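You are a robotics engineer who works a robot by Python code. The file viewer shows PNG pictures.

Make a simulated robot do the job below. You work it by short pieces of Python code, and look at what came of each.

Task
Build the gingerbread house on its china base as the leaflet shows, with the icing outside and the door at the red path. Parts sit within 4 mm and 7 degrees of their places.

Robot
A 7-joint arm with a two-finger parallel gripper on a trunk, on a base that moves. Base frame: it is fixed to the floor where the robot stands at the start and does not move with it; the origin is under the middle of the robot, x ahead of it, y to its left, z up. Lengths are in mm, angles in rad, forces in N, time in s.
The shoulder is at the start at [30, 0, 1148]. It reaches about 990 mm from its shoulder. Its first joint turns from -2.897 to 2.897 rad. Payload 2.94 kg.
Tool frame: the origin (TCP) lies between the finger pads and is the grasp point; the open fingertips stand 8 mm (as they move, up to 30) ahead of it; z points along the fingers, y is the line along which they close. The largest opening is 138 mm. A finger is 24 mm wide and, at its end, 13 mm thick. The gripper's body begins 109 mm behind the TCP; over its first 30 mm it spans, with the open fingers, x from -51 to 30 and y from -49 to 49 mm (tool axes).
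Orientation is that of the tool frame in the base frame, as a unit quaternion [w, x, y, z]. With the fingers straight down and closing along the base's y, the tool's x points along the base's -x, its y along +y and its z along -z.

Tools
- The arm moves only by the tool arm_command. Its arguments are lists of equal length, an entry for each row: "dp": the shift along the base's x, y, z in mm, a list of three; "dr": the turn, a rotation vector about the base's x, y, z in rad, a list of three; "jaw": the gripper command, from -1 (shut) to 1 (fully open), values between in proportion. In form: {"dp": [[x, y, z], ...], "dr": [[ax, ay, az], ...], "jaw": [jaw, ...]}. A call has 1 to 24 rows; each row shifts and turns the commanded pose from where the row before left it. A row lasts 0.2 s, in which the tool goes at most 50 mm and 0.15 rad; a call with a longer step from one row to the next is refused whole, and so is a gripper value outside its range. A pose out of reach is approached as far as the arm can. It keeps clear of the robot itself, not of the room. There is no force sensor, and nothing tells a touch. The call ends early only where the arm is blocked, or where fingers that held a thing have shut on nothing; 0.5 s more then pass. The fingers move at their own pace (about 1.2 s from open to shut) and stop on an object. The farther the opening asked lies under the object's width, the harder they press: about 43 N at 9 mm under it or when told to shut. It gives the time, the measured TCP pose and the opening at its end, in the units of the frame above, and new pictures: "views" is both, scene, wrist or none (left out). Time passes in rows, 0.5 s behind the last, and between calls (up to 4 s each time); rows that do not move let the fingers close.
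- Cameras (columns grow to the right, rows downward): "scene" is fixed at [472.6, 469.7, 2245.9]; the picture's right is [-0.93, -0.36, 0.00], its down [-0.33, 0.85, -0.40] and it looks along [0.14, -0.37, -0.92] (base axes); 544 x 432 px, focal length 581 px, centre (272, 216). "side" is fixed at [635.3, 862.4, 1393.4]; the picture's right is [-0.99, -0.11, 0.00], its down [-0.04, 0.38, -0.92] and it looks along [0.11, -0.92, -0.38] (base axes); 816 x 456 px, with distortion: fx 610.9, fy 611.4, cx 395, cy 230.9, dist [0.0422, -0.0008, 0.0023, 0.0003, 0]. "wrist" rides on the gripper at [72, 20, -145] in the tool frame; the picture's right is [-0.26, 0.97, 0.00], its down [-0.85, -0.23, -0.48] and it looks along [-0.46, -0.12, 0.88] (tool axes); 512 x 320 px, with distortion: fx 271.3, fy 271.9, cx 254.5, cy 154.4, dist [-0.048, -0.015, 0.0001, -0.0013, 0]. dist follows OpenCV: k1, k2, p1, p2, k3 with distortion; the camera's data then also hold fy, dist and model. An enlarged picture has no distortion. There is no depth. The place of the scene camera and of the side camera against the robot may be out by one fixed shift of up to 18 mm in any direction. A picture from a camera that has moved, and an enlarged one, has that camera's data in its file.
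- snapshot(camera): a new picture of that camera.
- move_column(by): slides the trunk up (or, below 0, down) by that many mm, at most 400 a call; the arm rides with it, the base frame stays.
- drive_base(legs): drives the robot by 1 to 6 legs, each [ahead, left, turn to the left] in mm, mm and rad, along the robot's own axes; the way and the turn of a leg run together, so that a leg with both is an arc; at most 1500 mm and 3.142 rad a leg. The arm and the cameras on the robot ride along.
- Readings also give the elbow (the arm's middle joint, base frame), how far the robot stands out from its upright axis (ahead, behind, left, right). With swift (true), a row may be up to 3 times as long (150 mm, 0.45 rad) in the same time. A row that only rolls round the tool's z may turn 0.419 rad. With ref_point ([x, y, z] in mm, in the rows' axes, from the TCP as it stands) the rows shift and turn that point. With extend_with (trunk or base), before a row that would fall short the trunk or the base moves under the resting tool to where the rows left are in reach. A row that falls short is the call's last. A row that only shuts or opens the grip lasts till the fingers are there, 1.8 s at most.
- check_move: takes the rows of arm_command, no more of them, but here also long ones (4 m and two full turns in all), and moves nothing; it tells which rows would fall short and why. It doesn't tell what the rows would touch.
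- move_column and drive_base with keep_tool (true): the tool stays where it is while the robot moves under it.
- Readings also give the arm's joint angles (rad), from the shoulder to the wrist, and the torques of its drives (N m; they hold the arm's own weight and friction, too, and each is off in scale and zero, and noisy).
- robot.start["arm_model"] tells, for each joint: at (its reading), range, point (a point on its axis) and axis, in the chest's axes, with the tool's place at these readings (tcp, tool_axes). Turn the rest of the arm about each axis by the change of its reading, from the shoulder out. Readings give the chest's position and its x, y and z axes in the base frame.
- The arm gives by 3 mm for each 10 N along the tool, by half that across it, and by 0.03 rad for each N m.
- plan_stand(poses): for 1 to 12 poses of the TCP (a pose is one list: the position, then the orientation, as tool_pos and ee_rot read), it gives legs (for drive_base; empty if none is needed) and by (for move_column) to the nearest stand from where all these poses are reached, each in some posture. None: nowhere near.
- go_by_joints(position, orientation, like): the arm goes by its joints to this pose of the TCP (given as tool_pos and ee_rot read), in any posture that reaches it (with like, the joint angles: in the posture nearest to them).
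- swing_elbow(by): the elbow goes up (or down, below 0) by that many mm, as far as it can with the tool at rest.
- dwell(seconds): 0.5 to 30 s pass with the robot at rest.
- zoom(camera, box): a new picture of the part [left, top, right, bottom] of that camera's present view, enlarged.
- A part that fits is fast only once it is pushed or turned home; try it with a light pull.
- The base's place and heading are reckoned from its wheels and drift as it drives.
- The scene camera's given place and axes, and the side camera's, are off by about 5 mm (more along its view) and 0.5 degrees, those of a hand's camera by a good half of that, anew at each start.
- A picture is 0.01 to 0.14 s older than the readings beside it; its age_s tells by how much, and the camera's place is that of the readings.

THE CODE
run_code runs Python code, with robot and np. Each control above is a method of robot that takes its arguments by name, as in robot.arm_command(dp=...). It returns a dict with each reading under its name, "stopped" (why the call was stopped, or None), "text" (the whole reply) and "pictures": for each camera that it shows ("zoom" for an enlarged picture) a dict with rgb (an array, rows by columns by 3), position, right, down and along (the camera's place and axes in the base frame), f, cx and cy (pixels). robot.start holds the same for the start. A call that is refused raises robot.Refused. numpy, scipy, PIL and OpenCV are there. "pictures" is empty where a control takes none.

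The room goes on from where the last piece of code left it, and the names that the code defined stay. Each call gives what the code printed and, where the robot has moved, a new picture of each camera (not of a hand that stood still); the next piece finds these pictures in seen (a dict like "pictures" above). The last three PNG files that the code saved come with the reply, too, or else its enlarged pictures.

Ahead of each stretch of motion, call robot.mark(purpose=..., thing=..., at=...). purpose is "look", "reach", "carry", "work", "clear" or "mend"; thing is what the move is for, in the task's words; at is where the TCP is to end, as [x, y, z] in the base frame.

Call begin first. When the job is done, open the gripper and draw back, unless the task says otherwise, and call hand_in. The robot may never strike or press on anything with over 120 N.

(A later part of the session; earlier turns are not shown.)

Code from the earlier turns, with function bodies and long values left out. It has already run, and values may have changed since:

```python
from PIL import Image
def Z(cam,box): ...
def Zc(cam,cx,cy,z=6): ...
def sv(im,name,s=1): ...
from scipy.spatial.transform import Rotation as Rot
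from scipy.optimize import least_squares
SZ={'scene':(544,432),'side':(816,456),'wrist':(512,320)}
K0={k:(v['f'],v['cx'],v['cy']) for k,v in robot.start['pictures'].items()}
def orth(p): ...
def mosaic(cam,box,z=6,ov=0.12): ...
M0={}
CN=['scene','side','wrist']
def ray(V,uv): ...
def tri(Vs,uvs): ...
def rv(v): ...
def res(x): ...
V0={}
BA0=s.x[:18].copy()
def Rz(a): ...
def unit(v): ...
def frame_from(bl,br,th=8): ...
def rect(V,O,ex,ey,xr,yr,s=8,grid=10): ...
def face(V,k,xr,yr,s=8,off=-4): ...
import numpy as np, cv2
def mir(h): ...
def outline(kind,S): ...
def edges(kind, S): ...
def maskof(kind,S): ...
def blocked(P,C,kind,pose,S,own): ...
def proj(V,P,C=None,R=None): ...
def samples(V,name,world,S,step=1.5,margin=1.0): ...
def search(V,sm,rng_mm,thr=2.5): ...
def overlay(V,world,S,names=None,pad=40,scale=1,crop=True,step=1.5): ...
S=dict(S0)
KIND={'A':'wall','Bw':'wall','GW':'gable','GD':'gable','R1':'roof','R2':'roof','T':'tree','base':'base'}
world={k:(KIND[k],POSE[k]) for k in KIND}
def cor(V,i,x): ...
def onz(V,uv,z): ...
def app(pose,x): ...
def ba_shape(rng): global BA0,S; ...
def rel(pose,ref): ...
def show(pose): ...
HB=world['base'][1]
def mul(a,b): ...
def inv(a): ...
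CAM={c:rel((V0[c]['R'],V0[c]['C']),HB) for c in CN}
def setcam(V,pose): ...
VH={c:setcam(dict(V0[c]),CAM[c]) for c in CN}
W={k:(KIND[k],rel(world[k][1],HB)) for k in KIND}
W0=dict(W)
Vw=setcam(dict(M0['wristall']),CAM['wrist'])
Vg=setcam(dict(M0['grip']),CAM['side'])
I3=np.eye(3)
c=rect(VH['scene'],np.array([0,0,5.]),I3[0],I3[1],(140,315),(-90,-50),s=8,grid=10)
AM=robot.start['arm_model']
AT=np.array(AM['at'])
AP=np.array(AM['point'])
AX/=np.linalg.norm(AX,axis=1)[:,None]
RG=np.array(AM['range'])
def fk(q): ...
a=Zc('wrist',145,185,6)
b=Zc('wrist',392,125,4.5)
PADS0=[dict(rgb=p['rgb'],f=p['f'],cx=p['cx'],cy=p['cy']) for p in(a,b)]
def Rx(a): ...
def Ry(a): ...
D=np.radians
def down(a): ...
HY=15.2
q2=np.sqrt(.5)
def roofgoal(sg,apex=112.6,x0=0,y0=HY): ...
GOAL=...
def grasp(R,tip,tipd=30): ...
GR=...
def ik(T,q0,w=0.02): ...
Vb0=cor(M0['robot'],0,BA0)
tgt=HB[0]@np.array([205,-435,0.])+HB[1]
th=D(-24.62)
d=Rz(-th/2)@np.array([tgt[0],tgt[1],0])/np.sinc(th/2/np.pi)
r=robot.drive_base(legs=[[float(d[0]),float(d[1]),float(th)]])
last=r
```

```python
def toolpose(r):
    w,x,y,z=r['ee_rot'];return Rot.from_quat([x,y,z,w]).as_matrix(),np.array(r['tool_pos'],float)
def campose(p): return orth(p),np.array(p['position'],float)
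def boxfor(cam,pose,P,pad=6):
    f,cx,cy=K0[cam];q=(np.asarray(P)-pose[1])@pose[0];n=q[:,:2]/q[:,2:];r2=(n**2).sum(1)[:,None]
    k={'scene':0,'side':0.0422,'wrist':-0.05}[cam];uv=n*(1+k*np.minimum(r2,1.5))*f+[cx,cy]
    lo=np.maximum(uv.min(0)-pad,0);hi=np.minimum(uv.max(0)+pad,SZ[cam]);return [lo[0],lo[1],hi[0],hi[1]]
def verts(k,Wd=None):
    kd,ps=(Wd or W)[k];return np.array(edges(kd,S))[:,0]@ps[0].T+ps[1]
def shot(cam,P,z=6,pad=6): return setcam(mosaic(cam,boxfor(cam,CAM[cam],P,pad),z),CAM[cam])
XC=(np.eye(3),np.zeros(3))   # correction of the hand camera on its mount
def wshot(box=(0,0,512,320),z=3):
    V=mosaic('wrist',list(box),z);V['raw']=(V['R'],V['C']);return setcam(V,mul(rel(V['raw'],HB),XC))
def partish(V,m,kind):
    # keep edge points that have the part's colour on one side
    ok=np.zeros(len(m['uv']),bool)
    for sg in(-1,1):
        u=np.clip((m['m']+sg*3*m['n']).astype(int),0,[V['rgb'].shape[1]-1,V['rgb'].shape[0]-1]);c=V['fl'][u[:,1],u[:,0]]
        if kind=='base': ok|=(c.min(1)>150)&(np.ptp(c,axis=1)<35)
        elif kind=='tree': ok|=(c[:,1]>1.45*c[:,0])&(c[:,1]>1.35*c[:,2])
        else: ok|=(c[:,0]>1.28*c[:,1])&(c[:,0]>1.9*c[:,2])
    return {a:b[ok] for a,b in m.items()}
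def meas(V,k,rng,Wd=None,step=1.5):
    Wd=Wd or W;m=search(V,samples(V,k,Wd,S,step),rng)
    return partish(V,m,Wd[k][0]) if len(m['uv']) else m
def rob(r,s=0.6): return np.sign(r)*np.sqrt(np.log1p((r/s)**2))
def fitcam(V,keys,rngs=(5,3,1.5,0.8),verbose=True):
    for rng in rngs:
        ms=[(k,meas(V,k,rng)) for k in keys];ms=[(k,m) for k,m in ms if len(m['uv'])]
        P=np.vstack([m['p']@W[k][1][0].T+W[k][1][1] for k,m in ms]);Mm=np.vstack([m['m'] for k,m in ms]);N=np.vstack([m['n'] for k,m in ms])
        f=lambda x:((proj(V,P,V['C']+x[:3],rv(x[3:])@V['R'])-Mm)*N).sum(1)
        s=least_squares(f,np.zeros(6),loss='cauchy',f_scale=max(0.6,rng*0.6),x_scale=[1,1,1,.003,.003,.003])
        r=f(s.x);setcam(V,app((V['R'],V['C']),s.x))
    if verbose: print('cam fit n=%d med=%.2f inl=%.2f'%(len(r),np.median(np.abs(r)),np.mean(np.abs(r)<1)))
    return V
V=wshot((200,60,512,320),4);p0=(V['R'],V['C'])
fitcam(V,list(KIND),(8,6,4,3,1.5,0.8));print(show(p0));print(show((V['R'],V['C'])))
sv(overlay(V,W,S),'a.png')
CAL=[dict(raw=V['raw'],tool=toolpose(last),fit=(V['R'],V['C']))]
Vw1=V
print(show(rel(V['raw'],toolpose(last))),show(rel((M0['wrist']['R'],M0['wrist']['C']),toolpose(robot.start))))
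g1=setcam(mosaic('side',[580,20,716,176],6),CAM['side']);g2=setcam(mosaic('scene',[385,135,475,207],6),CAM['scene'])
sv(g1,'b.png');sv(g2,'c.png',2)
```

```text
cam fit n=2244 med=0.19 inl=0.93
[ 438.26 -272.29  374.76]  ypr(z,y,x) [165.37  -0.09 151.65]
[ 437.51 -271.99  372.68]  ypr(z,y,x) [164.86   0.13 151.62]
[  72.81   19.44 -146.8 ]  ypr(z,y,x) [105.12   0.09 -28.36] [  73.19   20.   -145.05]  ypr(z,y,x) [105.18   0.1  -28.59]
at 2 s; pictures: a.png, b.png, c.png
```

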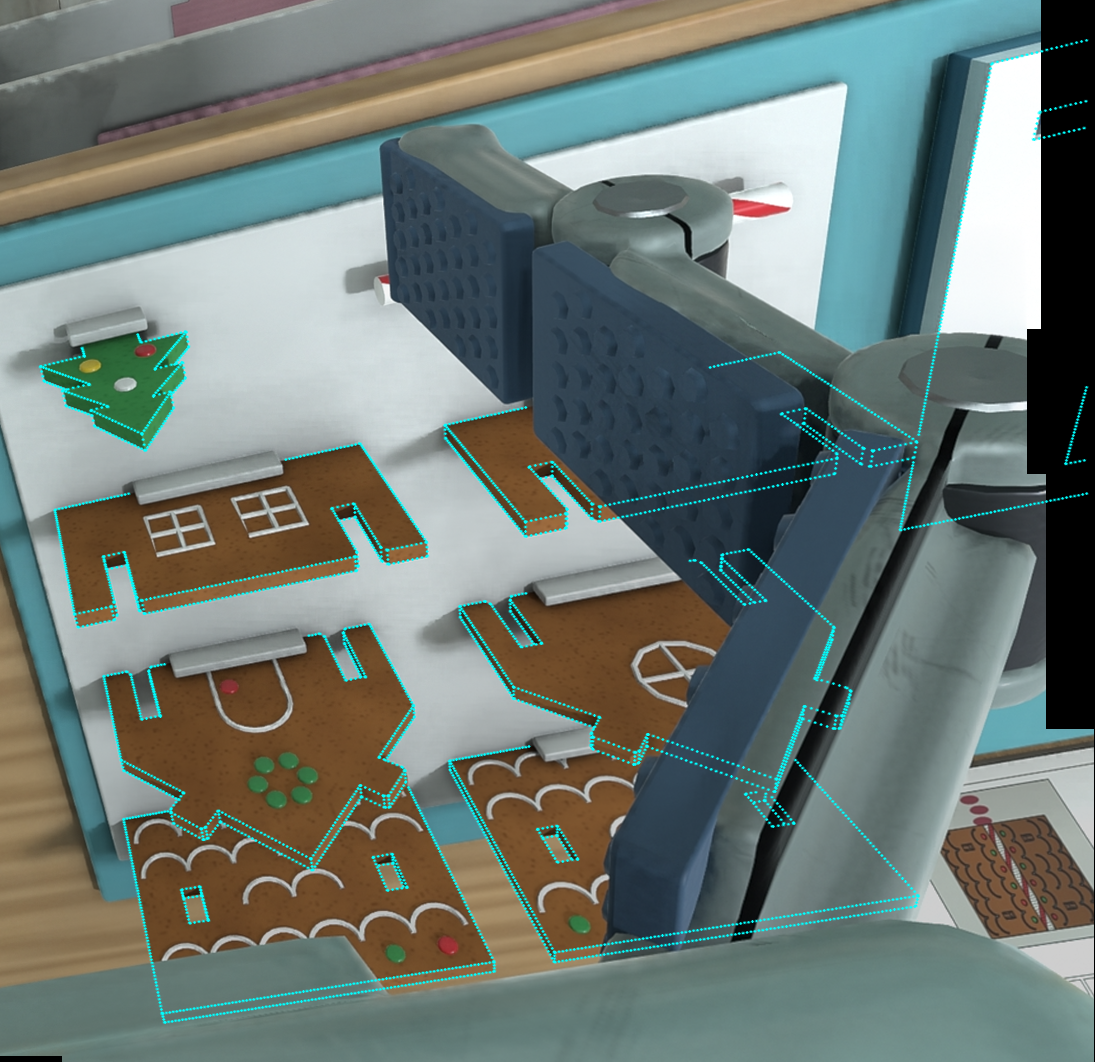

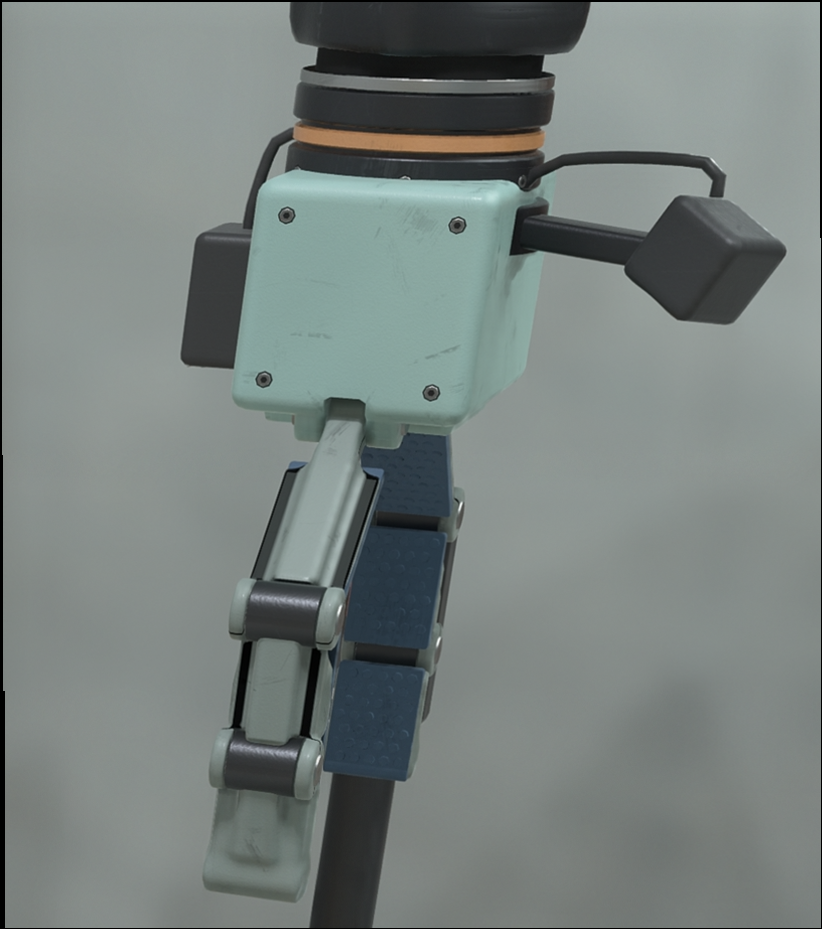

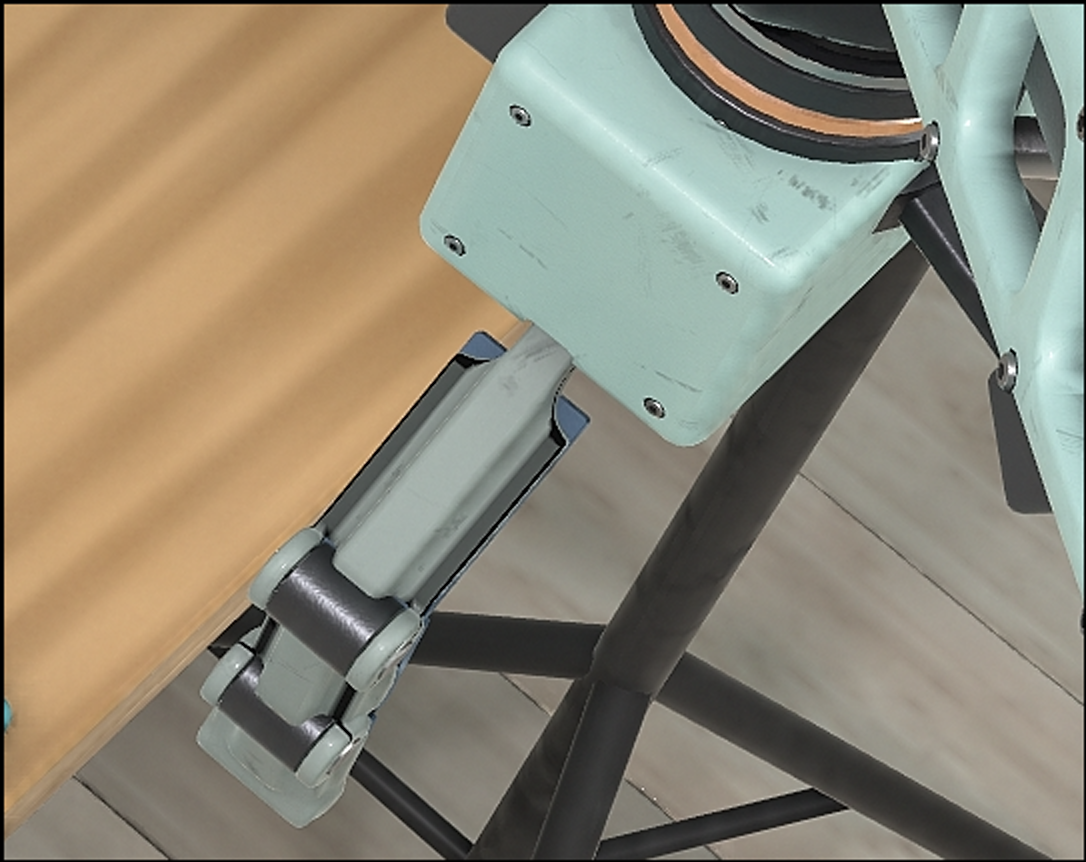

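```python
scr_g1=[(286.5,215.5),(457.5,225.5),(264,379.5),(431.5,393)];scr_g2=np.array([(520,116),(728,283),(454,245),(654,408)])/2
scr_g0=[(351.5,321.5),(519,324),(321,482.5),(485.5,485.5)]
X0=(orth(dict(right=[-0.2605,0.9655,0],down=[-0.849,-0.229,-0.477],along=[-0.46,-0.124,0.879])),np.array([72.5,19.6,-145.3]))
cp0=CAM['wrist'];cp1=CAL[0]['fit']
def tf(T,p): return np.asarray(p,float)@T[0].T+T[1]
def res(x):
    X=app(X0,x[:6]);a,b,c1,c2,zp=x[6:11]
    sc=np.array([(-a,b,c1),(a,b,c1),(-a,b,c2),(a,b,c2)])
    T0=mul(cp0,inv(X));T1=mul(cp1,inv(X));o=[]
    o+=[(proj(Vg,tf(T0,sc))-scr_g0).ravel(),(proj(g1,tf(T1,sc))-scr_g1).ravel(),(proj(g2,tf(T1,sc))-scr_g2).ravel()]
    tipL=np.array([(11.7,-69,8),(-11.7,-69,8)])
    o+=[(proj(Vg,tf(T0,tipL))-[(218,854),(137,852)]).ravel()/2,(proj(g1,tf(T1,tipL))-[(407,780),(324,771)]).ravel()/2]
    o+=[(proj(M0['wristall'],tipL,X[1],X[0])-[(428,437),(468,516)]).ravel()/2]
    pr=np.array([(11.7,69,8),(-11.7,69,8),(11.7,69,zp),(-11.7,69,zp)])
    o+=[(proj(PADS0[1],pr,X[1],X[0])-(np.array([(1186,73),(1205,370),(1420,215),(1420,567)])-[921.6,0])/1.8).ravel()/3]
    o+=[x[:3]/4,x[3:6]/0.007]
    return np.concatenate(o)
s=least_squares(res,np.r_[np.zeros(6),22,49,-165,-120,-24],x_scale='jac');print(s.x,s.fun.round(1))
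X=app(X0,s.x[:6])
for cp,r in((cp0,robot.start),(cp1,last)):
    print(show(mul(cp,inv(X))),'| read',show(rel(toolpose(r),HB)))
```

```text
[  -3.115   -1.376    6.983   -0.004    0.001    0.005   21.051   45.526 -164.202 -122.162  -25.476] [ 1.1 -0.6  1.1 -0.9  0.6 -0.4  0.7 -0.5 -0.1  1.2 -0.1  1.   0.   1.2  0.2  0.9 -0.7 -1.  -0.9 -0.9  0.2 -1.   0.2 -1.2  1.3 -1.   2.5 -1.1 -1.4 -0.3 -0.6 -0.9  1.8
  0.   2.3 -1.4  0.3 -0.7  0.7 -2.6 -2.3  3.3 -0.9  0.7 -0.8 -0.3  1.7 -0.6  0.2  0.7]
[ 554.07 -296.83  234.91]  ypr(z,y,x) [ -65.2    -0.05 -179.67] | read [ 553.86 -292.69  228.76]  ypr(z,y,x) [-65.38  -0.12 180.  ]
[ 456.22 -202.65  234.41]  ypr(z,y,x) [ -89.74   -0.05 -179.67] | read [ 457.07 -199.32  227.96]  ypr(z,y,x) [-89.51  -0.   180.  ]
at 2 s; pictures: none, as the robot has not moved
```

```python
XN=(Rot.from_matrix([rel(CAL[0]['raw'],CAL[0]['tool'])[0],rel((M0['wrist']['R'],M0['wrist']['C']),toolpose(robot.start))[0]]).mean().as_matrix(),np.array([72.4,19.6,-145.3]))
XC=mul(inv(XN),X)
Tt=mul(cp1,inv(X));Tr=toolpose(last)
Rh=HB[0]@Rz(D(0.2));HB=(Rh,Tr[1]+[0,0,0.5]-Rh@Tt[1]);print(show(HB))
CMD=rel(Tr,HB)
def jw(o): return float(np.clip(o/69-1,-1,1))
JAW=1.0
def plan(start,wps,jaw0):
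    # wps: dicts p, R (optional), v (mm a row), r (corner radius at this point), o (opening at this point)
    Ps=[start[1]];Rs=[start[0]];Js=[jaw0]
    for w in wps:
        Ps.append(np.array(w['p'],float));Rs.append(w.get('R',Rs[-1]));Js.append(jw(w['o']) if 'o' in w else Js[-1])
    n=len(wps);N=400;u=np.linspace(0,n,n*N+1);i=np.minimum(u.astype(int),n-1);f=u-i
    Ps=np.array(Ps);P=Ps[i]+(Ps[i+1]-Ps[i])*f[:,None];L=np.linalg.norm(np.diff(Ps,axis=0),axis=1)
    for k in range(1,n):
        r=wps[k-1].get('r',0)
        if r>0 and L[k-1]>0 and L[k]>0:
            a=min(r/L[k-1],.5);b=min(r/L[k],.5);m=(u>=k-a)&(u<=k+b)
            t=np.where(u[m]<k,0.5*(u[m]-k+a)/a,0.5+0.5*(u[m]-k)/b)[:,None]
            P[m]=(1-t)**2*(Ps[k]+(Ps[k-1]-Ps[k])*a)+2*t*(1-t)*Ps[k]+t**2*(Ps[k]+(Ps[k+1]-Ps[k])*b)
    dR=np.array([Rot.from_matrix(Rs[k+1]@Rs[k].T).as_rotvec() for k in range(n)])
    v=np.array([w.get('v',42) for w in wps])[i[:-1]]
    dl=np.linalg.norm(np.diff(P,axis=0),axis=1);da=np.linalg.norm(dR,axis=1)[i[:-1]]/N
    ds=np.maximum(np.maximum(dl,da*300),1e-9);vm=ds/np.maximum(np.maximum(dl/v,da/0.146),1e-12)
    sp=np.r_[0,np.minimum(vm[1:],vm[:-1]),0];acc=24
    for k in range(len(ds)): sp[k+1]=min(sp[k+1],np.sqrt(sp[k]**2+2*acc*ds[k]))
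    for k in range(len(ds)-1,-1,-1): sp[k]=min(sp[k],np.sqrt(sp[k+1]**2+2*acc*ds[k]))
    t=np.r_[0,np.cumsum(2*ds/(sp[1:]+sp[:-1]))];m=int(np.ceil(t[-1]));uu=np.interp(np.linspace(0,t[-1],m+1)[1:],t,u)
    out=[]
    for x in uu:
        k=min(int(x),n-1);g=x-k
        out.append((rv(dR[k]*g)@Rs[k],np.array([np.interp(x,u,P[:,j]) for j in range(3)]),Js[k]+(Js[k+1]-Js[k])*g))
    return out
def rows(start,seq):
    dp=[];dr=[];jaw=[];R,p=start
    for R2,p2,j in seq:
        dp.append([float(a) for a in HB[0]@(p2-p)]);dr.append([float(a) for a in HB[0]@Rot.from_matrix(R2@R.T).as_rotvec()]);jaw.append(float(j));R,p=R2,p2
    return dict(dp=dp,dr=dr,jaw=jaw)
LOG=[]
def run(seq,split=None):
    global CMD,JAW,last
    parts=[seq] if len(seq)<=24 else ([seq[:split],seq[split:]] if split else [seq[i:i+24] for i in range(0,len(seq),24)])
    for sq in parts:
        last=robot.arm_command(**rows(CMD,sq));CMD=sq[-1][:2];JAW=sq[-1][2];LOG.append((CMD,last))
        print(len(sq),'rows; stopped',last['stopped'],'opening',last['opening'],'q',np.array(last['joint angles']),'tq',np.array(last['joint torques']))
        print('  cmd ',show(CMD));print('  read',show(rel(toolpose(last),HB)),'chest',last['chest position'])
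        if last['stopped']: print(last['text']);raise RuntimeError('stopped')
def go(wps,split=None): run(plan(CMD,wps,JAW),split)
def mark(purpose,thing,p): robot.mark(purpose=purpose,thing=thing,at=[float(round(a,1)) for a in tf(HB,p)])
G=mul(W['A'][1],GR['A'])
mark('reach','side wall',G[1])
go([dict(p=[G[1][0],G[1][1],160],R=down(180),o=30,r=50),dict(p=[G[1][0],G[1][1],100],v=25)])
```

```text
[734.42 130.43 887.88]  ypr(z,y,x) [-114.42   -0.      0.  ]
15 rows; stopped None opening 30.6 q [ 0.096  0.314  0.054  2.023 -0.021  0.805  1.546] tq [ -0.06 -17.78   0.83  -8.07   0.15  -0.17   0.  ]
  cmd  [223.15  10.   100.  ]  ypr(z,y,x) [180.   0. 180.]
  read [224.17   8.51 100.71]  ypr(z,y,x) [-179.82   -0.1   179.94] chest [249.0, 124.5, 1147.4]
at 6 s; pictures: scene, wrist, side
```

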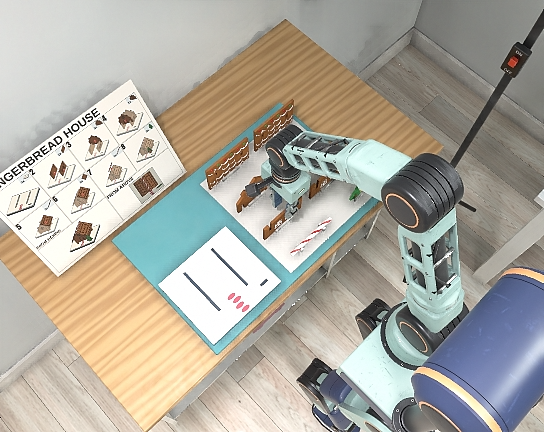

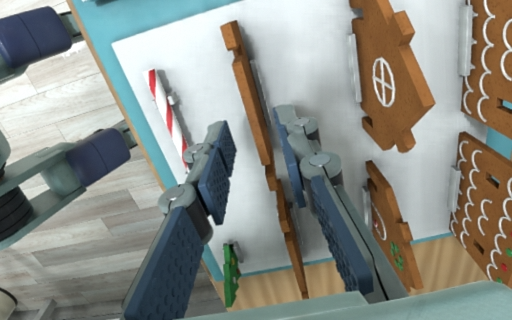

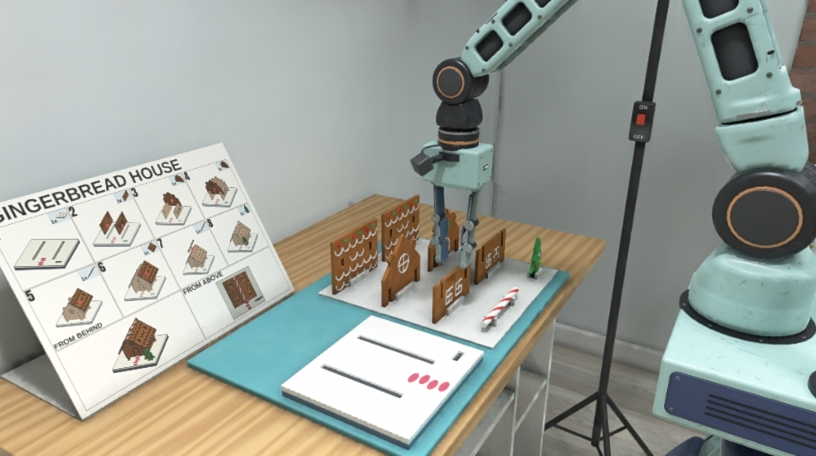

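```python
V=wshot((130,0,512,320),3);p0=(V['R'],V['C'])
fitcam(V,list(KIND),(6,4,3,1.5,0.8));print(show(mul(p0,inv(X))));print(show(mul((V['R'],V['C']),inv(X))))
sv(overlay(V,W,S,crop=False),'a.png');Vw2=V
CAL.append(dict(raw=V['raw'],tool=toolpose(last),fit=(V['R'],V['C']),cmd=CMD))
g3=setcam(mosaic('side',[390,135,526,290],6),CAM['side']);g4=setcam(mosaic('scene',[243,160,333,232],6),CAM['scene'])
sv(g3,'b.png',1.5);sv(g4,'c.png',2)
```

```text
cam fit n=2237 med=0.27 inl=0.88
[223.93   8.8  102.17]  ypr(z,y,x) [-179.89   -0.2  -179.96]
[224.48  11.29 100.48]  ypr(z,y,x) [-179.97   -0.12 -179.64]
at 6 s; pictures: a.png, b.png, c.png
```

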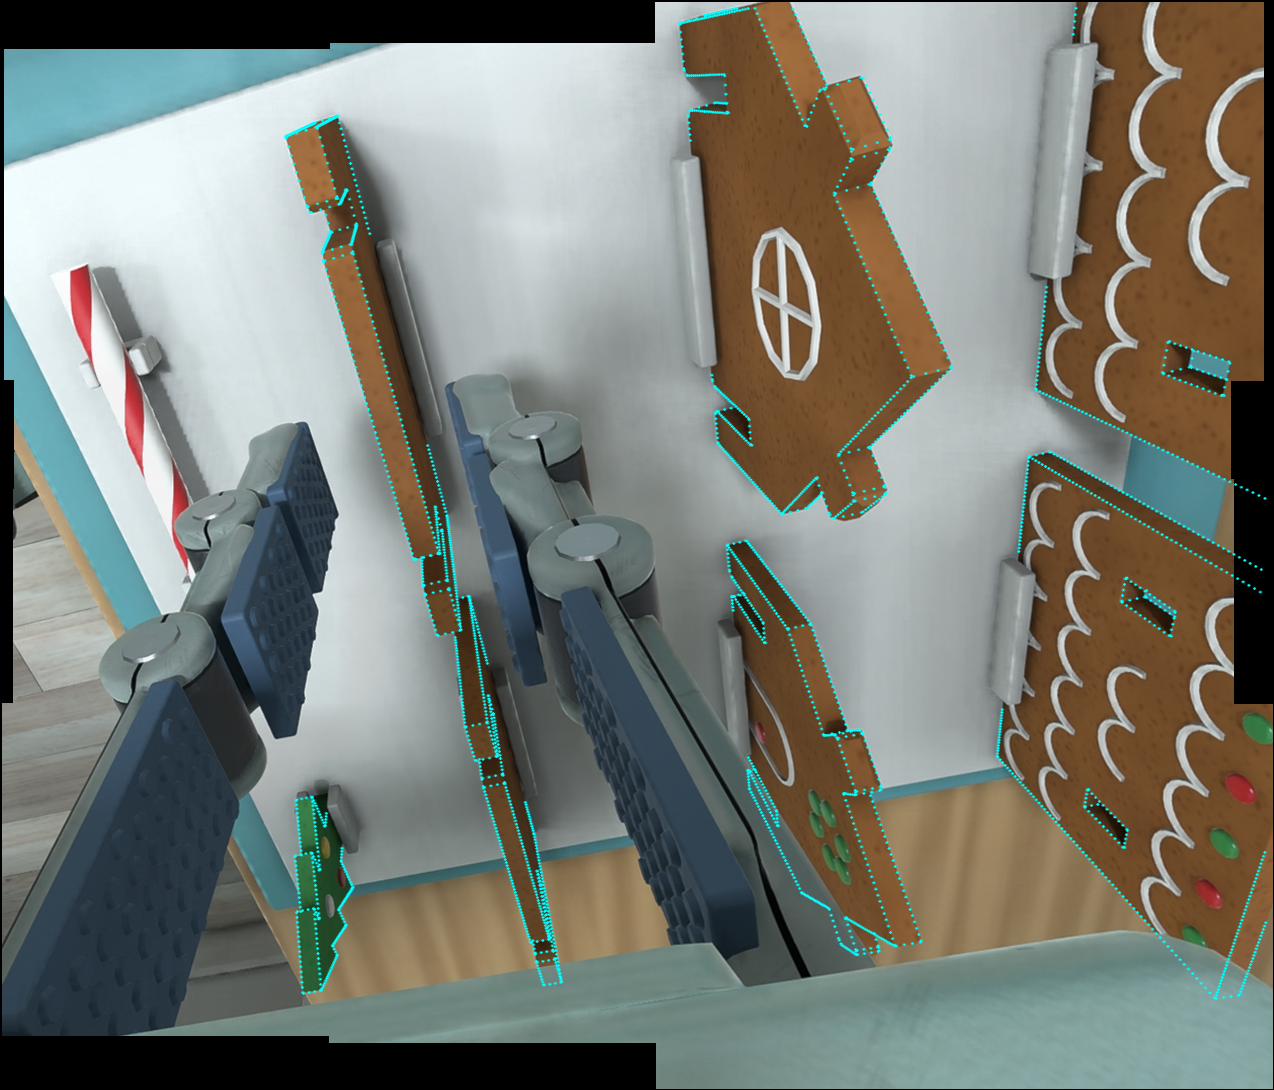

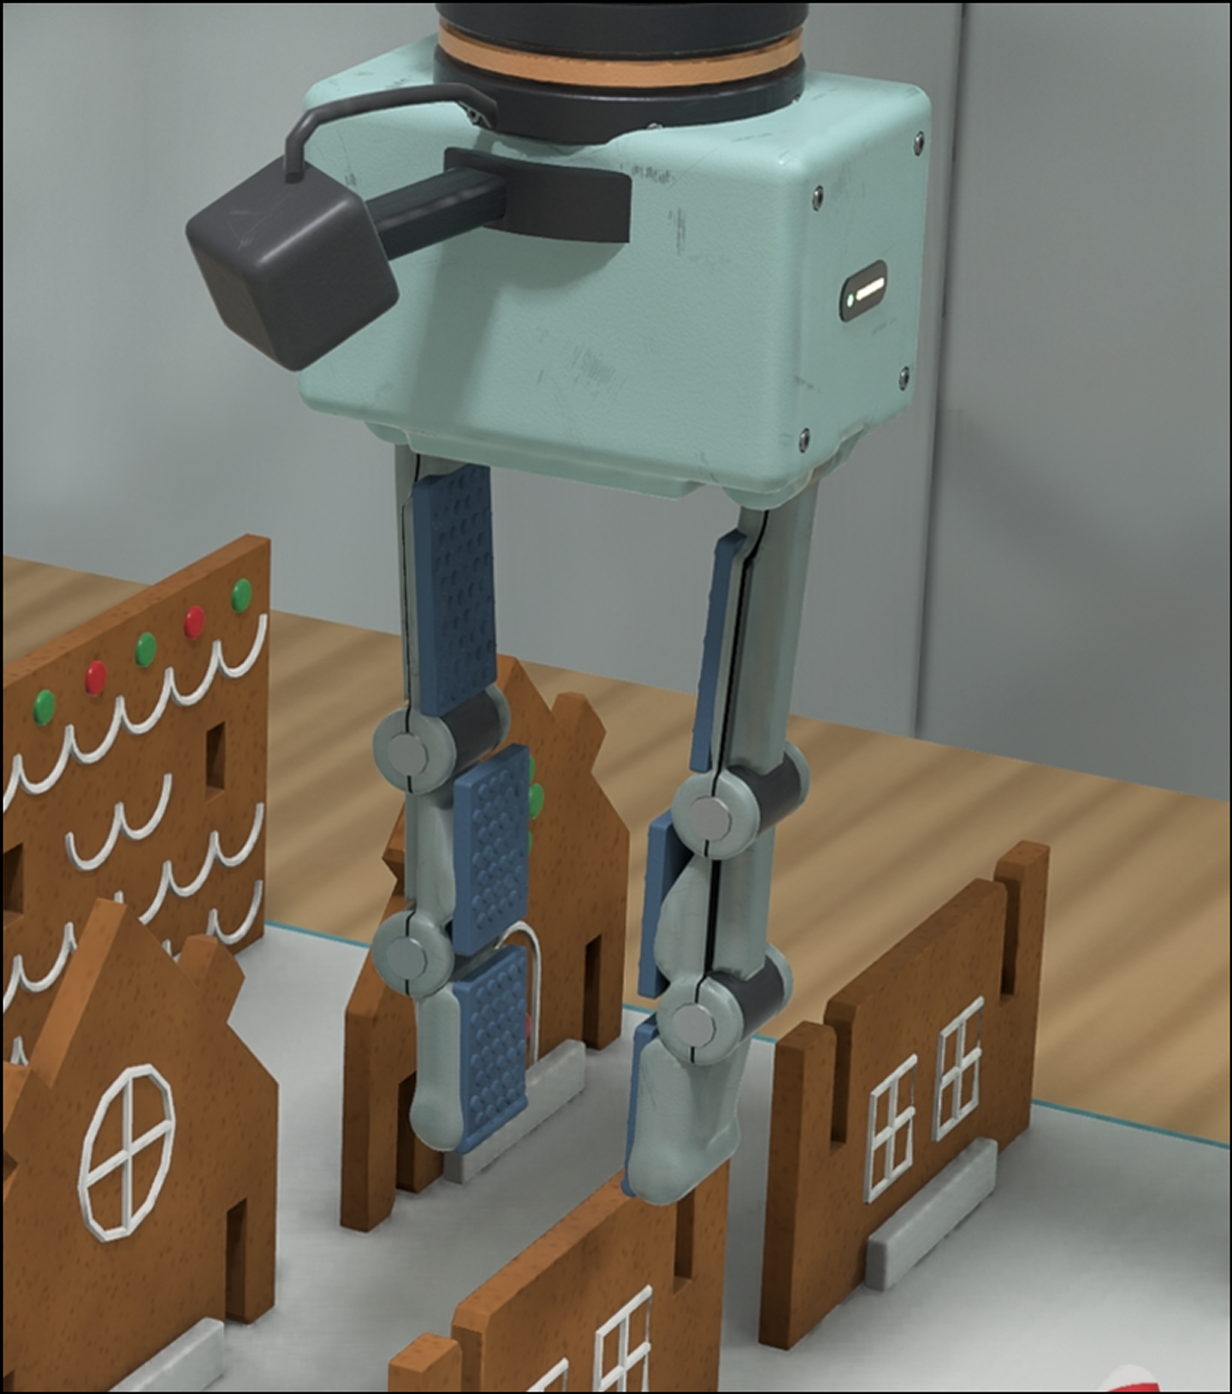

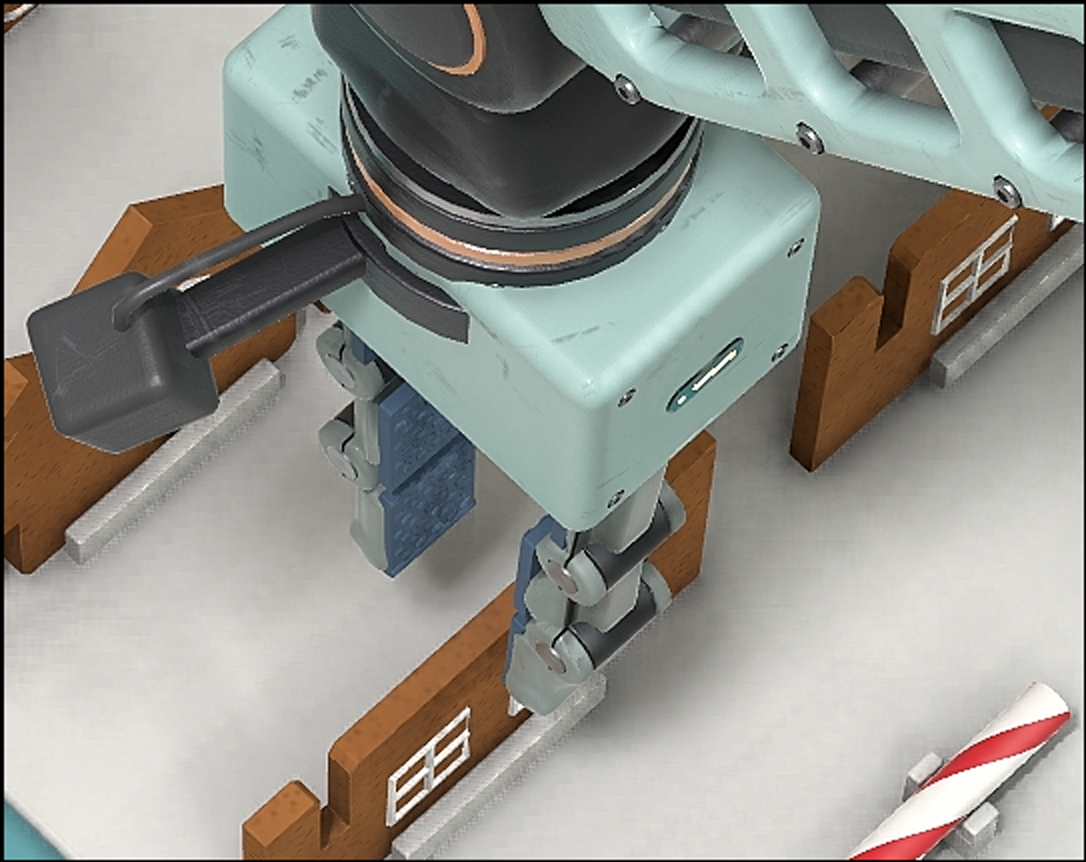

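```python
cp2=CAL[1]['fit']
s3=np.array([(818,198),(919,143),(804,440),(904,378)])/1.5;s4=np.array([(628,397),(796,247),(616,498),(781,353)])/2
k3=np.array([(407,754),(709,819),(406,957),(694,1025)])/1.5;kw=np.array([(588,541),(150,643),(533,425),(212,507)]);k4=np.array([(341,371),(562,575),(342,459),(550,656)])/2
def res2(x):
    X=app(X0,x[:6]);a,b,c1,c2,zp,kx,ky1,kz1,ky2,kz2=x[6:16]
    T2=mul(cp2,inv(X));sc=np.array([(a,-b,c1),(-a,-b,c1),(a,-b,c2),(-a,-b,c2)]);kn=np.array([(kx,ky1,kz1),(kx,-ky1,kz1),(kx,ky2,kz2),(kx,-ky2,kz2)])
    return np.concatenate([res(x[:11])*0.6,(proj(g3,tf(T2,sc))-s3).ravel(),(proj(g4,tf(T2,sc))-s4).ravel(),(proj(g3,tf(T2,kn))-k3).ravel(),(proj(g4,tf(T2,kn))-k4).ravel(),(proj(Vw2,tf(T2,kn))-kw).ravel()/2])
s=least_squares(res2,np.r_[s.x[:11],15,28,-50,28,-10],x_scale='jac');print(s.x,s.fun[50:].round(1))
X=app(X0,s.x[:6]);XC=mul(inv(XN),X)
for cp in(cp0,cp1,cp2): print(show(mul(cp,inv(X))))
T2=mul(cp2,inv(X))
for u in[[(468,1151),(392,577),(446,385)],[(527,1105),(475,506),None],[(622,1191),None,(306,422)]]:
    u=[None if a is None else np.array(a)/b for a,b in zip(u,(1.5,2,1))];print(tf(inv(T2),tri([g3,g4,Vw2],u)))
sv(rect(g3,tf(T2,[12,0,0]),-T2[0][:,1],-T2[0][:,2],(-55,55),(-40,70),s=8),'a.png')
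```

```text
[  -2.993    0.34     7.571    0.002   -0.001    0.008   21.054   47.57  -163.944 -121.932  -25.809   12.986   30.187  -47.208   29.295   -7.306] [ 0.5  0.6  0.1  1.3  0.5  0.7  0.   1.  -0.8 -0.4 -0.5 -0.7 -0.4 -0.1 -1.1 -1.1  0.1  0.   0.5 -0.5 -0.4  0.1  0.3 -0.4 -0.6 -0.  -0.1  0.6 -0.6  1.5  0.3  0.4 -0.2
 -0.   0.7 -0.1  0.2  0.8  0.7  0.4]
[ 554.76 -296.71  235.21]  ypr(z,y,x) [-65.05  -0.2  179.98]
[ 456.89 -202.82  234.7 ]  ypr(z,y,x) [-89.59  -0.2  179.97]
[224.29  10.62 100.78]  ypr(z,y,x) [-179.82   -0.27 -179.99]
[11.354 15.759 29.379]
[-11.732  15.177  28.778]
[ 11.329 -15.879  29.712]
at 6 s; pictures: a.png
```

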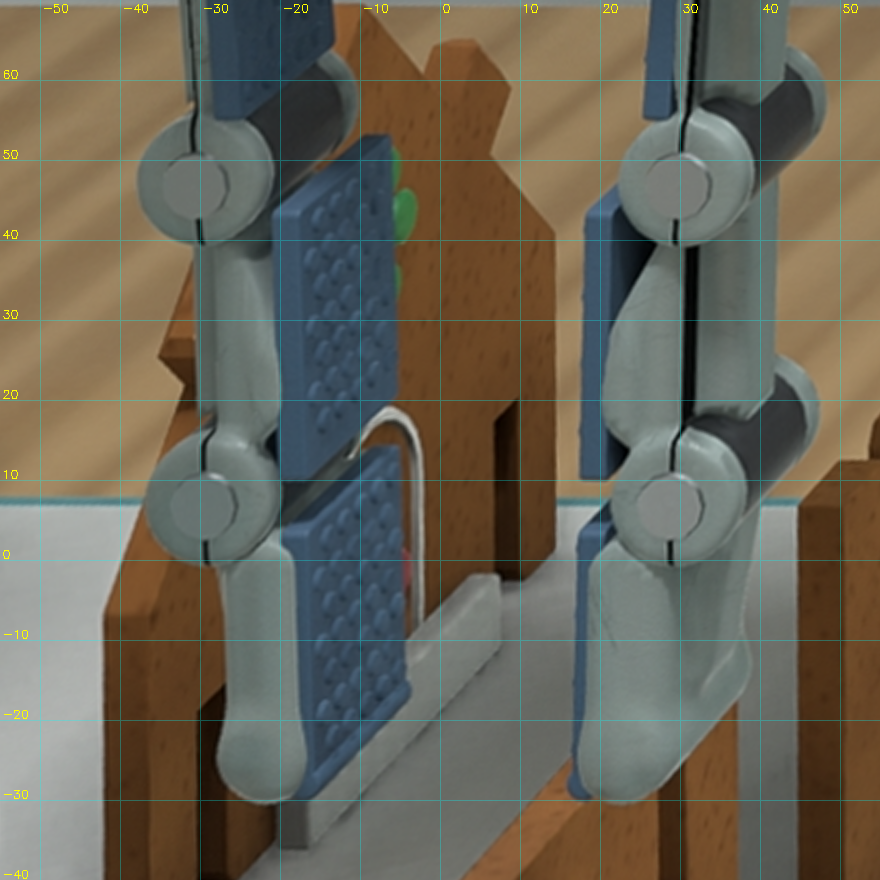

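```python
CMD=T2
def grip(seq): return seq+[(seq[-1][0],seq[-1][1],-1.0)]
G=mul(W['A'][1],GR['A']);G=(down(180),G[1])
run(grip(plan(CMD,[dict(p=G[1],R=G[0],v=18,o=22)],JAW)))
def fitobj(k,Vs,rngs=(3,1.5,0.8),verbose=True):
    kd=W[k][0]
    for rng in rngs:
        ms=[(V,meas(V,k,rng,step=1.0)) for V in Vs];ms=[(V,m) for V,m in ms if len(m['uv'])]
        ps=W[k][1]
        fs=lambda x:[((proj(V,tf(app(ps,x),m['p']))-m['m'])*m['n']).sum(1)*V.get('w',1) for V,m in ms]
        s=least_squares(lambda x:np.concatenate(fs(x)+[x[:3]*0.02,x[3:]*1]),np.zeros(6),loss='cauchy',f_scale=max(0.6,rng*0.7),x_scale=[1,1,1,.02,.02,.02])
        W[k]=(kd,app(ps,s.x))
    if verbose: print(k,show(W[k][1]),' '.join('[%s n=%d med=%.2f in=%.2f]'%(V['cam'],len(r),np.median(np.abs(r)),np.mean(np.abs(r)<1)) for (V,m),r in zip(ms,fs(s.x))))
def stack(ims):
    h=max(i.shape[0] for i in ims);return np.hstack([np.pad(i,((0,h-i.shape[0]),(0,6),(0,0))) for i in ims])
def look(keys,fit=None,rngs=(3,1.5,0.8),cams=('side','scene'),name='a.png',scale=1):
    P=np.vstack([verts(k) for k in keys]);Vs=[shot(c,P) for c in cams]
    for k in (keys if fit is None else fit): fitobj(k,Vs,rngs if k!='base' else (1.5,0.8))
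    if name: sv(stack([overlay(V,W,S,keys,scale=scale) for V in Vs]),name)
    return Vs
def wtool(keys,box=(60,0,512,320),z=3,rngs=(4,3,1.5,0.8)):
    V=wshot(box,z);setcam(V,mul(CMD,X));fitcam(V,keys,rngs);T=mul((V['R'],V['C']),inv(X));print('tool',show(T));return T,V
Vs=look(['A'])
T,V=wtool(['Bw','GW','GD','R1','R2','T']);print('in hand',show(rel(T,W['A'][1])))
```

```text
4 rows; stopped None opening 7.1 q [ 0.073  0.384  0.042  2.054 -0.035  0.705  1.574] tq [ -0.32 -17.6    0.97  -8.25   0.15   0.03  -0.01]
  cmd  [223.15  10.    63.26]  ypr(z,y,x) [180.   0. 180.]
  read [221.58   7.67  66.11]  ypr(z,y,x) [179.51   0.41 179.99] chest [248.3, 124.8, 1148.1]
A [223.1    9.94 -12.6 ]  ypr(z,y,x) [-0.34  0.06  0.13] [side n=507 med=0.22 in=0.86] [scene n=460 med=0.22 in=0.97]
cam fit n=1188 med=0.24 inl=0.87
tool [222.78  10.04  63.61]  ypr(z,y,x) [ 179.7     0.26 -179.99]
in hand [-0.4   0.27 76.21]  ypr(z,y,x) [-179.96    0.32 -179.86]
at 7 s; pictures: scene, wrist, side, a.png
```

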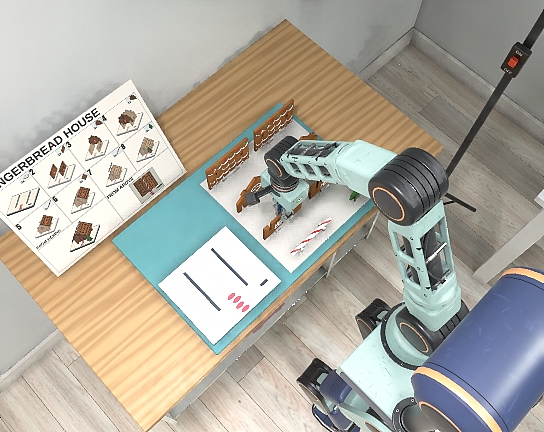

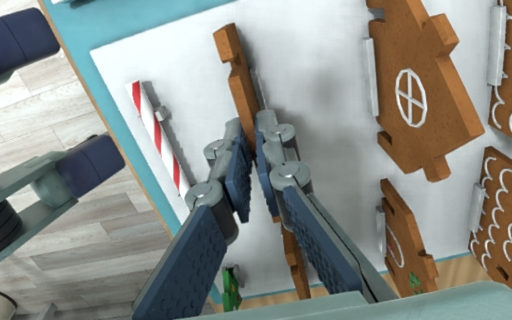

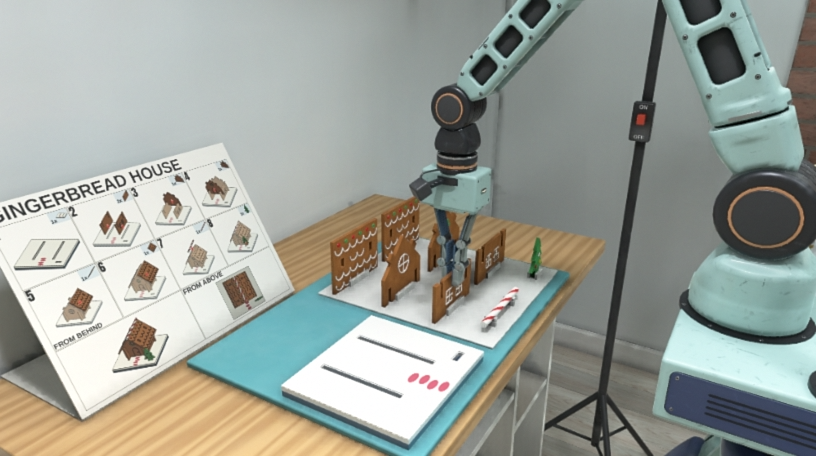

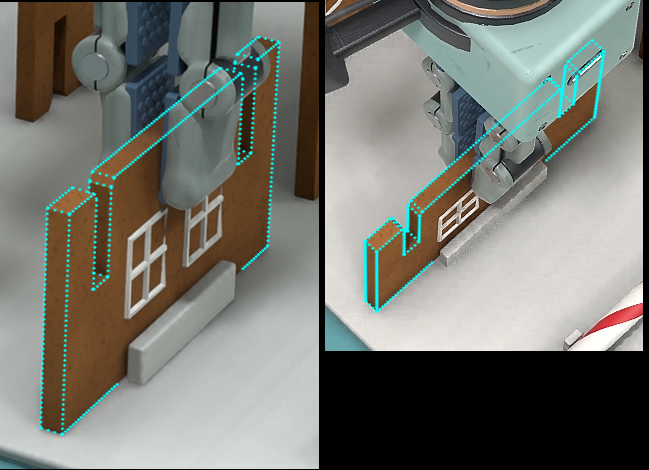

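```python
INH=rel(T,W['A'][1])   # tool in the part's frame
def up(P,d): return (P[0],P[1]+np.array([0,0,d]))
H=mul(up(GOAL['A'],8+6),INH)
mark('carry','side wall',mul(GOAL['A'],INH)[1])
go([dict(p=CMD[1]+[0,0,18],v=14),dict(p=CMD[1]+[0,0,55],r=18),dict(p=H[1]+[0,0,34],R=H[0],r=25),dict(p=H[1],v=15)])
W['A']=('wall',mul(CMD,inv(INH)))
Vs=look(['A','base'])
```

```text
17 rows; stopped None opening 6.8 q [-0.031  0.445  0.408  1.93  -0.25   0.803  0.586] tq [ -0.76 -19.66   1.8   -8.2    0.06  -0.15   0.04]
  cmd  [44.73 14.8  82.21]  ypr(z,y,x) [ -89.96    0.32 -179.86]
  read [41.61 14.37 84.22]  ypr(z,y,x) [ -90.18    0.72 -179.92] chest [249.2, 125.2, 1150.4]
A [43.23 15.    6.71]  ypr(z,y,x) [89.83 -0.29  0.04] [side n=692 med=0.33 in=0.93] [scene n=342 med=0.29 in=0.94]
base [-0.06  0.02 -0.01]  ypr(z,y,x) [-0.01 -0.03 -0.01] [side n=1133 med=0.17 in=0.99] [scene n=1124 med=0.14 in=0.96]
at 11 s; pictures: scene, wrist, side
```

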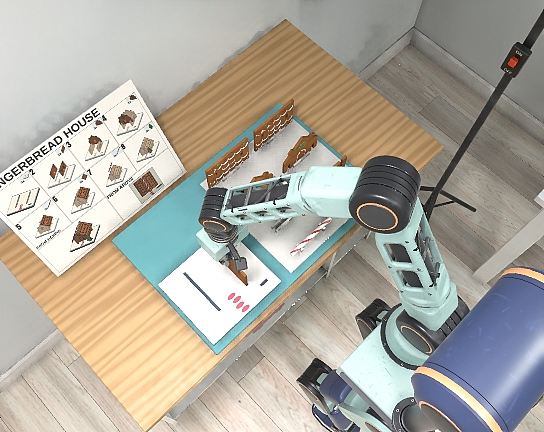

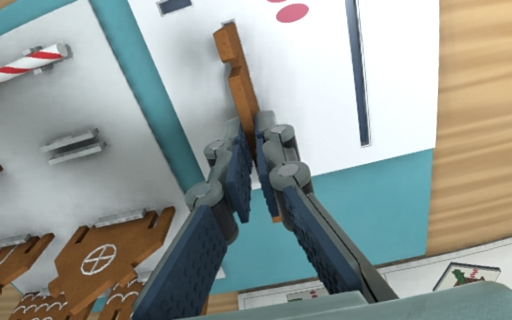

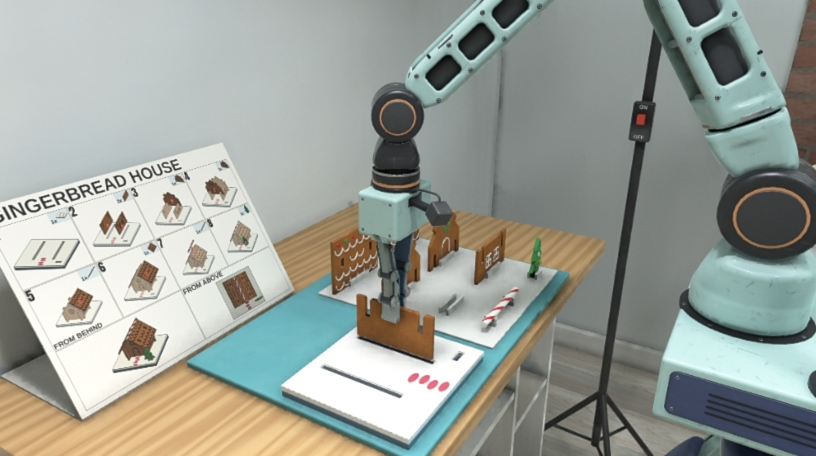

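```python
_n=[0]
def sv(im,name=None,s=1):
    if isinstance(im,dict): im=im['rgb']
    im=np.ascontiguousarray(im)
    if s!=1: im=cv2.resize(im,None,fx=s,fy=s,interpolation=cv2.INTER_CUBIC)
    _n[0]+=1;Image.fromarray(im).save('v%03d.png'%_n[0])
def toolfor(k,P): return mul(mul(P,inv(W[k][1])),CMD)
def steer(k,P,n=2):
    T=toolfor(k,P);d=Rot.from_matrix(T[0]@CMD[0].T).as_rotvec()
    run([(rv(d*f)@CMD[0],CMD[1]+(T[1]-CMD[1])*f,JAW) for f in np.arange(1,n+1)/n]);W[k]=(W[k][0],P)
steer('A',up(GOAL['A'],8+1.5),1)
Vs=look(['A'],rngs=(2,1.2,0.7),scale=1.5)
```

```text
1 rows; stopped None opening 6.8 q [-0.028  0.461  0.407  1.923 -0.248  0.806  0.579] tq [ -0.89 -19.68   1.88  -8.07   0.02  -0.14   0.05]
  cmd  [46.45 15.39 77.  ]  ypr(z,y,x) [ -89.79    0.03 -179.82]
  read [43.95 14.55 78.82]  ypr(z,y,x) [ -90.18    0.25 -179.94] chest [249.0, 125.3, 1150.4]
A [45.56 15.03  1.83]  ypr(z,y,x) [89.68  0.39 -0.02] [side n=689 med=0.25 in=0.86] [scene n=358 med=0.21 in=0.82]
at 12 s; pictures: scene, wrist, side, v001.png
```

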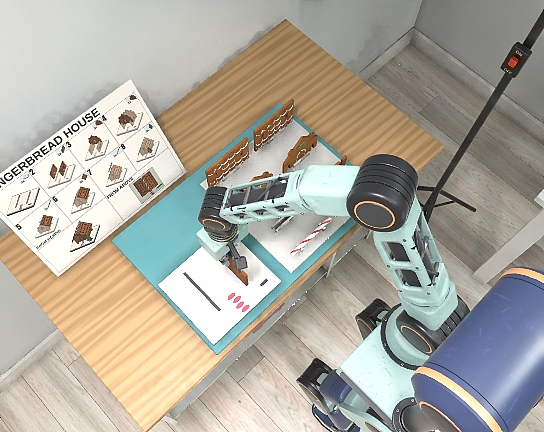

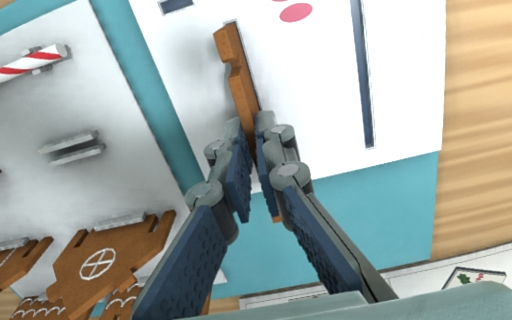

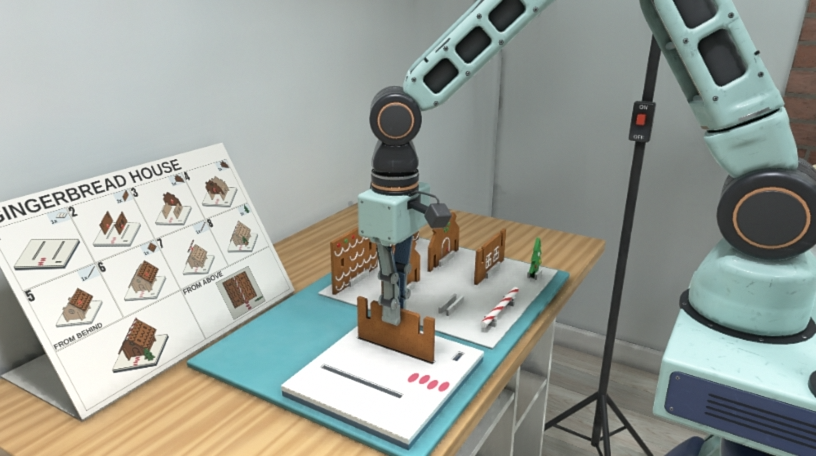

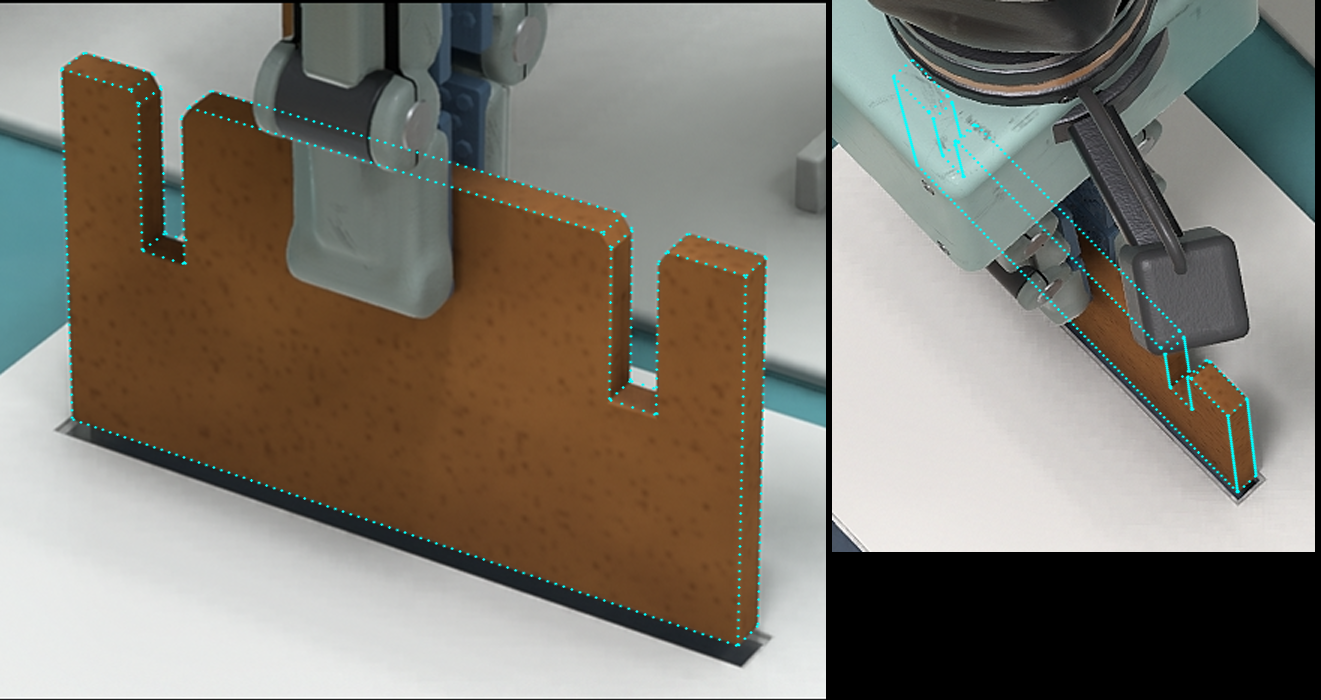

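```python
def insert(k,P,axis,steps,gain=0.7):
    # steps: distances from the seat along axis; the sideways and turning errors go in the first row
    axis=np.array(axis,float);cur=W[k][1];e=cur[1]-P[1];lat=e-axis*(e@axis)
    R=rv(Rot.from_matrix(cur[0]@P[0].T).as_rotvec()*(1-gain))@P[0]
    seq=[toolfor(k,(R,P[1]+lat*(1-gain)*0.5+axis*d))+(JAW,) for d in steps]
    run(seq);W[k]=(W[k][0],(R,P[1]+axis*max(steps[-1],0)))
insert('A',GOAL['A'],[0,0,1],[8.3,6,3,-0.3])
Vs=look(['A','base'],rngs=(2,1.2,0.7),scale=0.8)
```

```text
4 rows; stopped None opening 6.8 q [-0.042  0.469  0.398  1.923 -0.265  0.798  0.588] tq [-1.13 -8.18  1.15 -2.62  0.05 -0.78  0.05]
  cmd  [45.99 15.18 66.87]  ypr(z,y,x) [ -89.56    0.3  -179.83]
  read [45.14 14.1  75.22]  ypr(z,y,x) [ -89.71    0.37 -179.38] chest [246.8, 124.5, 1149.0]
A [45.83 15.45 -6.57]  ypr(z,y,x) [90.2   0.32  0.1 ] [side n=404 med=0.31 in=0.84] [scene n=251 med=0.60 in=0.74]
base [-0.06  0.02 -0.  ]  ypr(z,y,x) [-0.02 -0.04 -0.01] [side n=1121 med=0.14 in=1.00] [scene n=1126 med=0.14 in=0.96]
at 13 s; pictures: scene, wrist, side, v002.png
```

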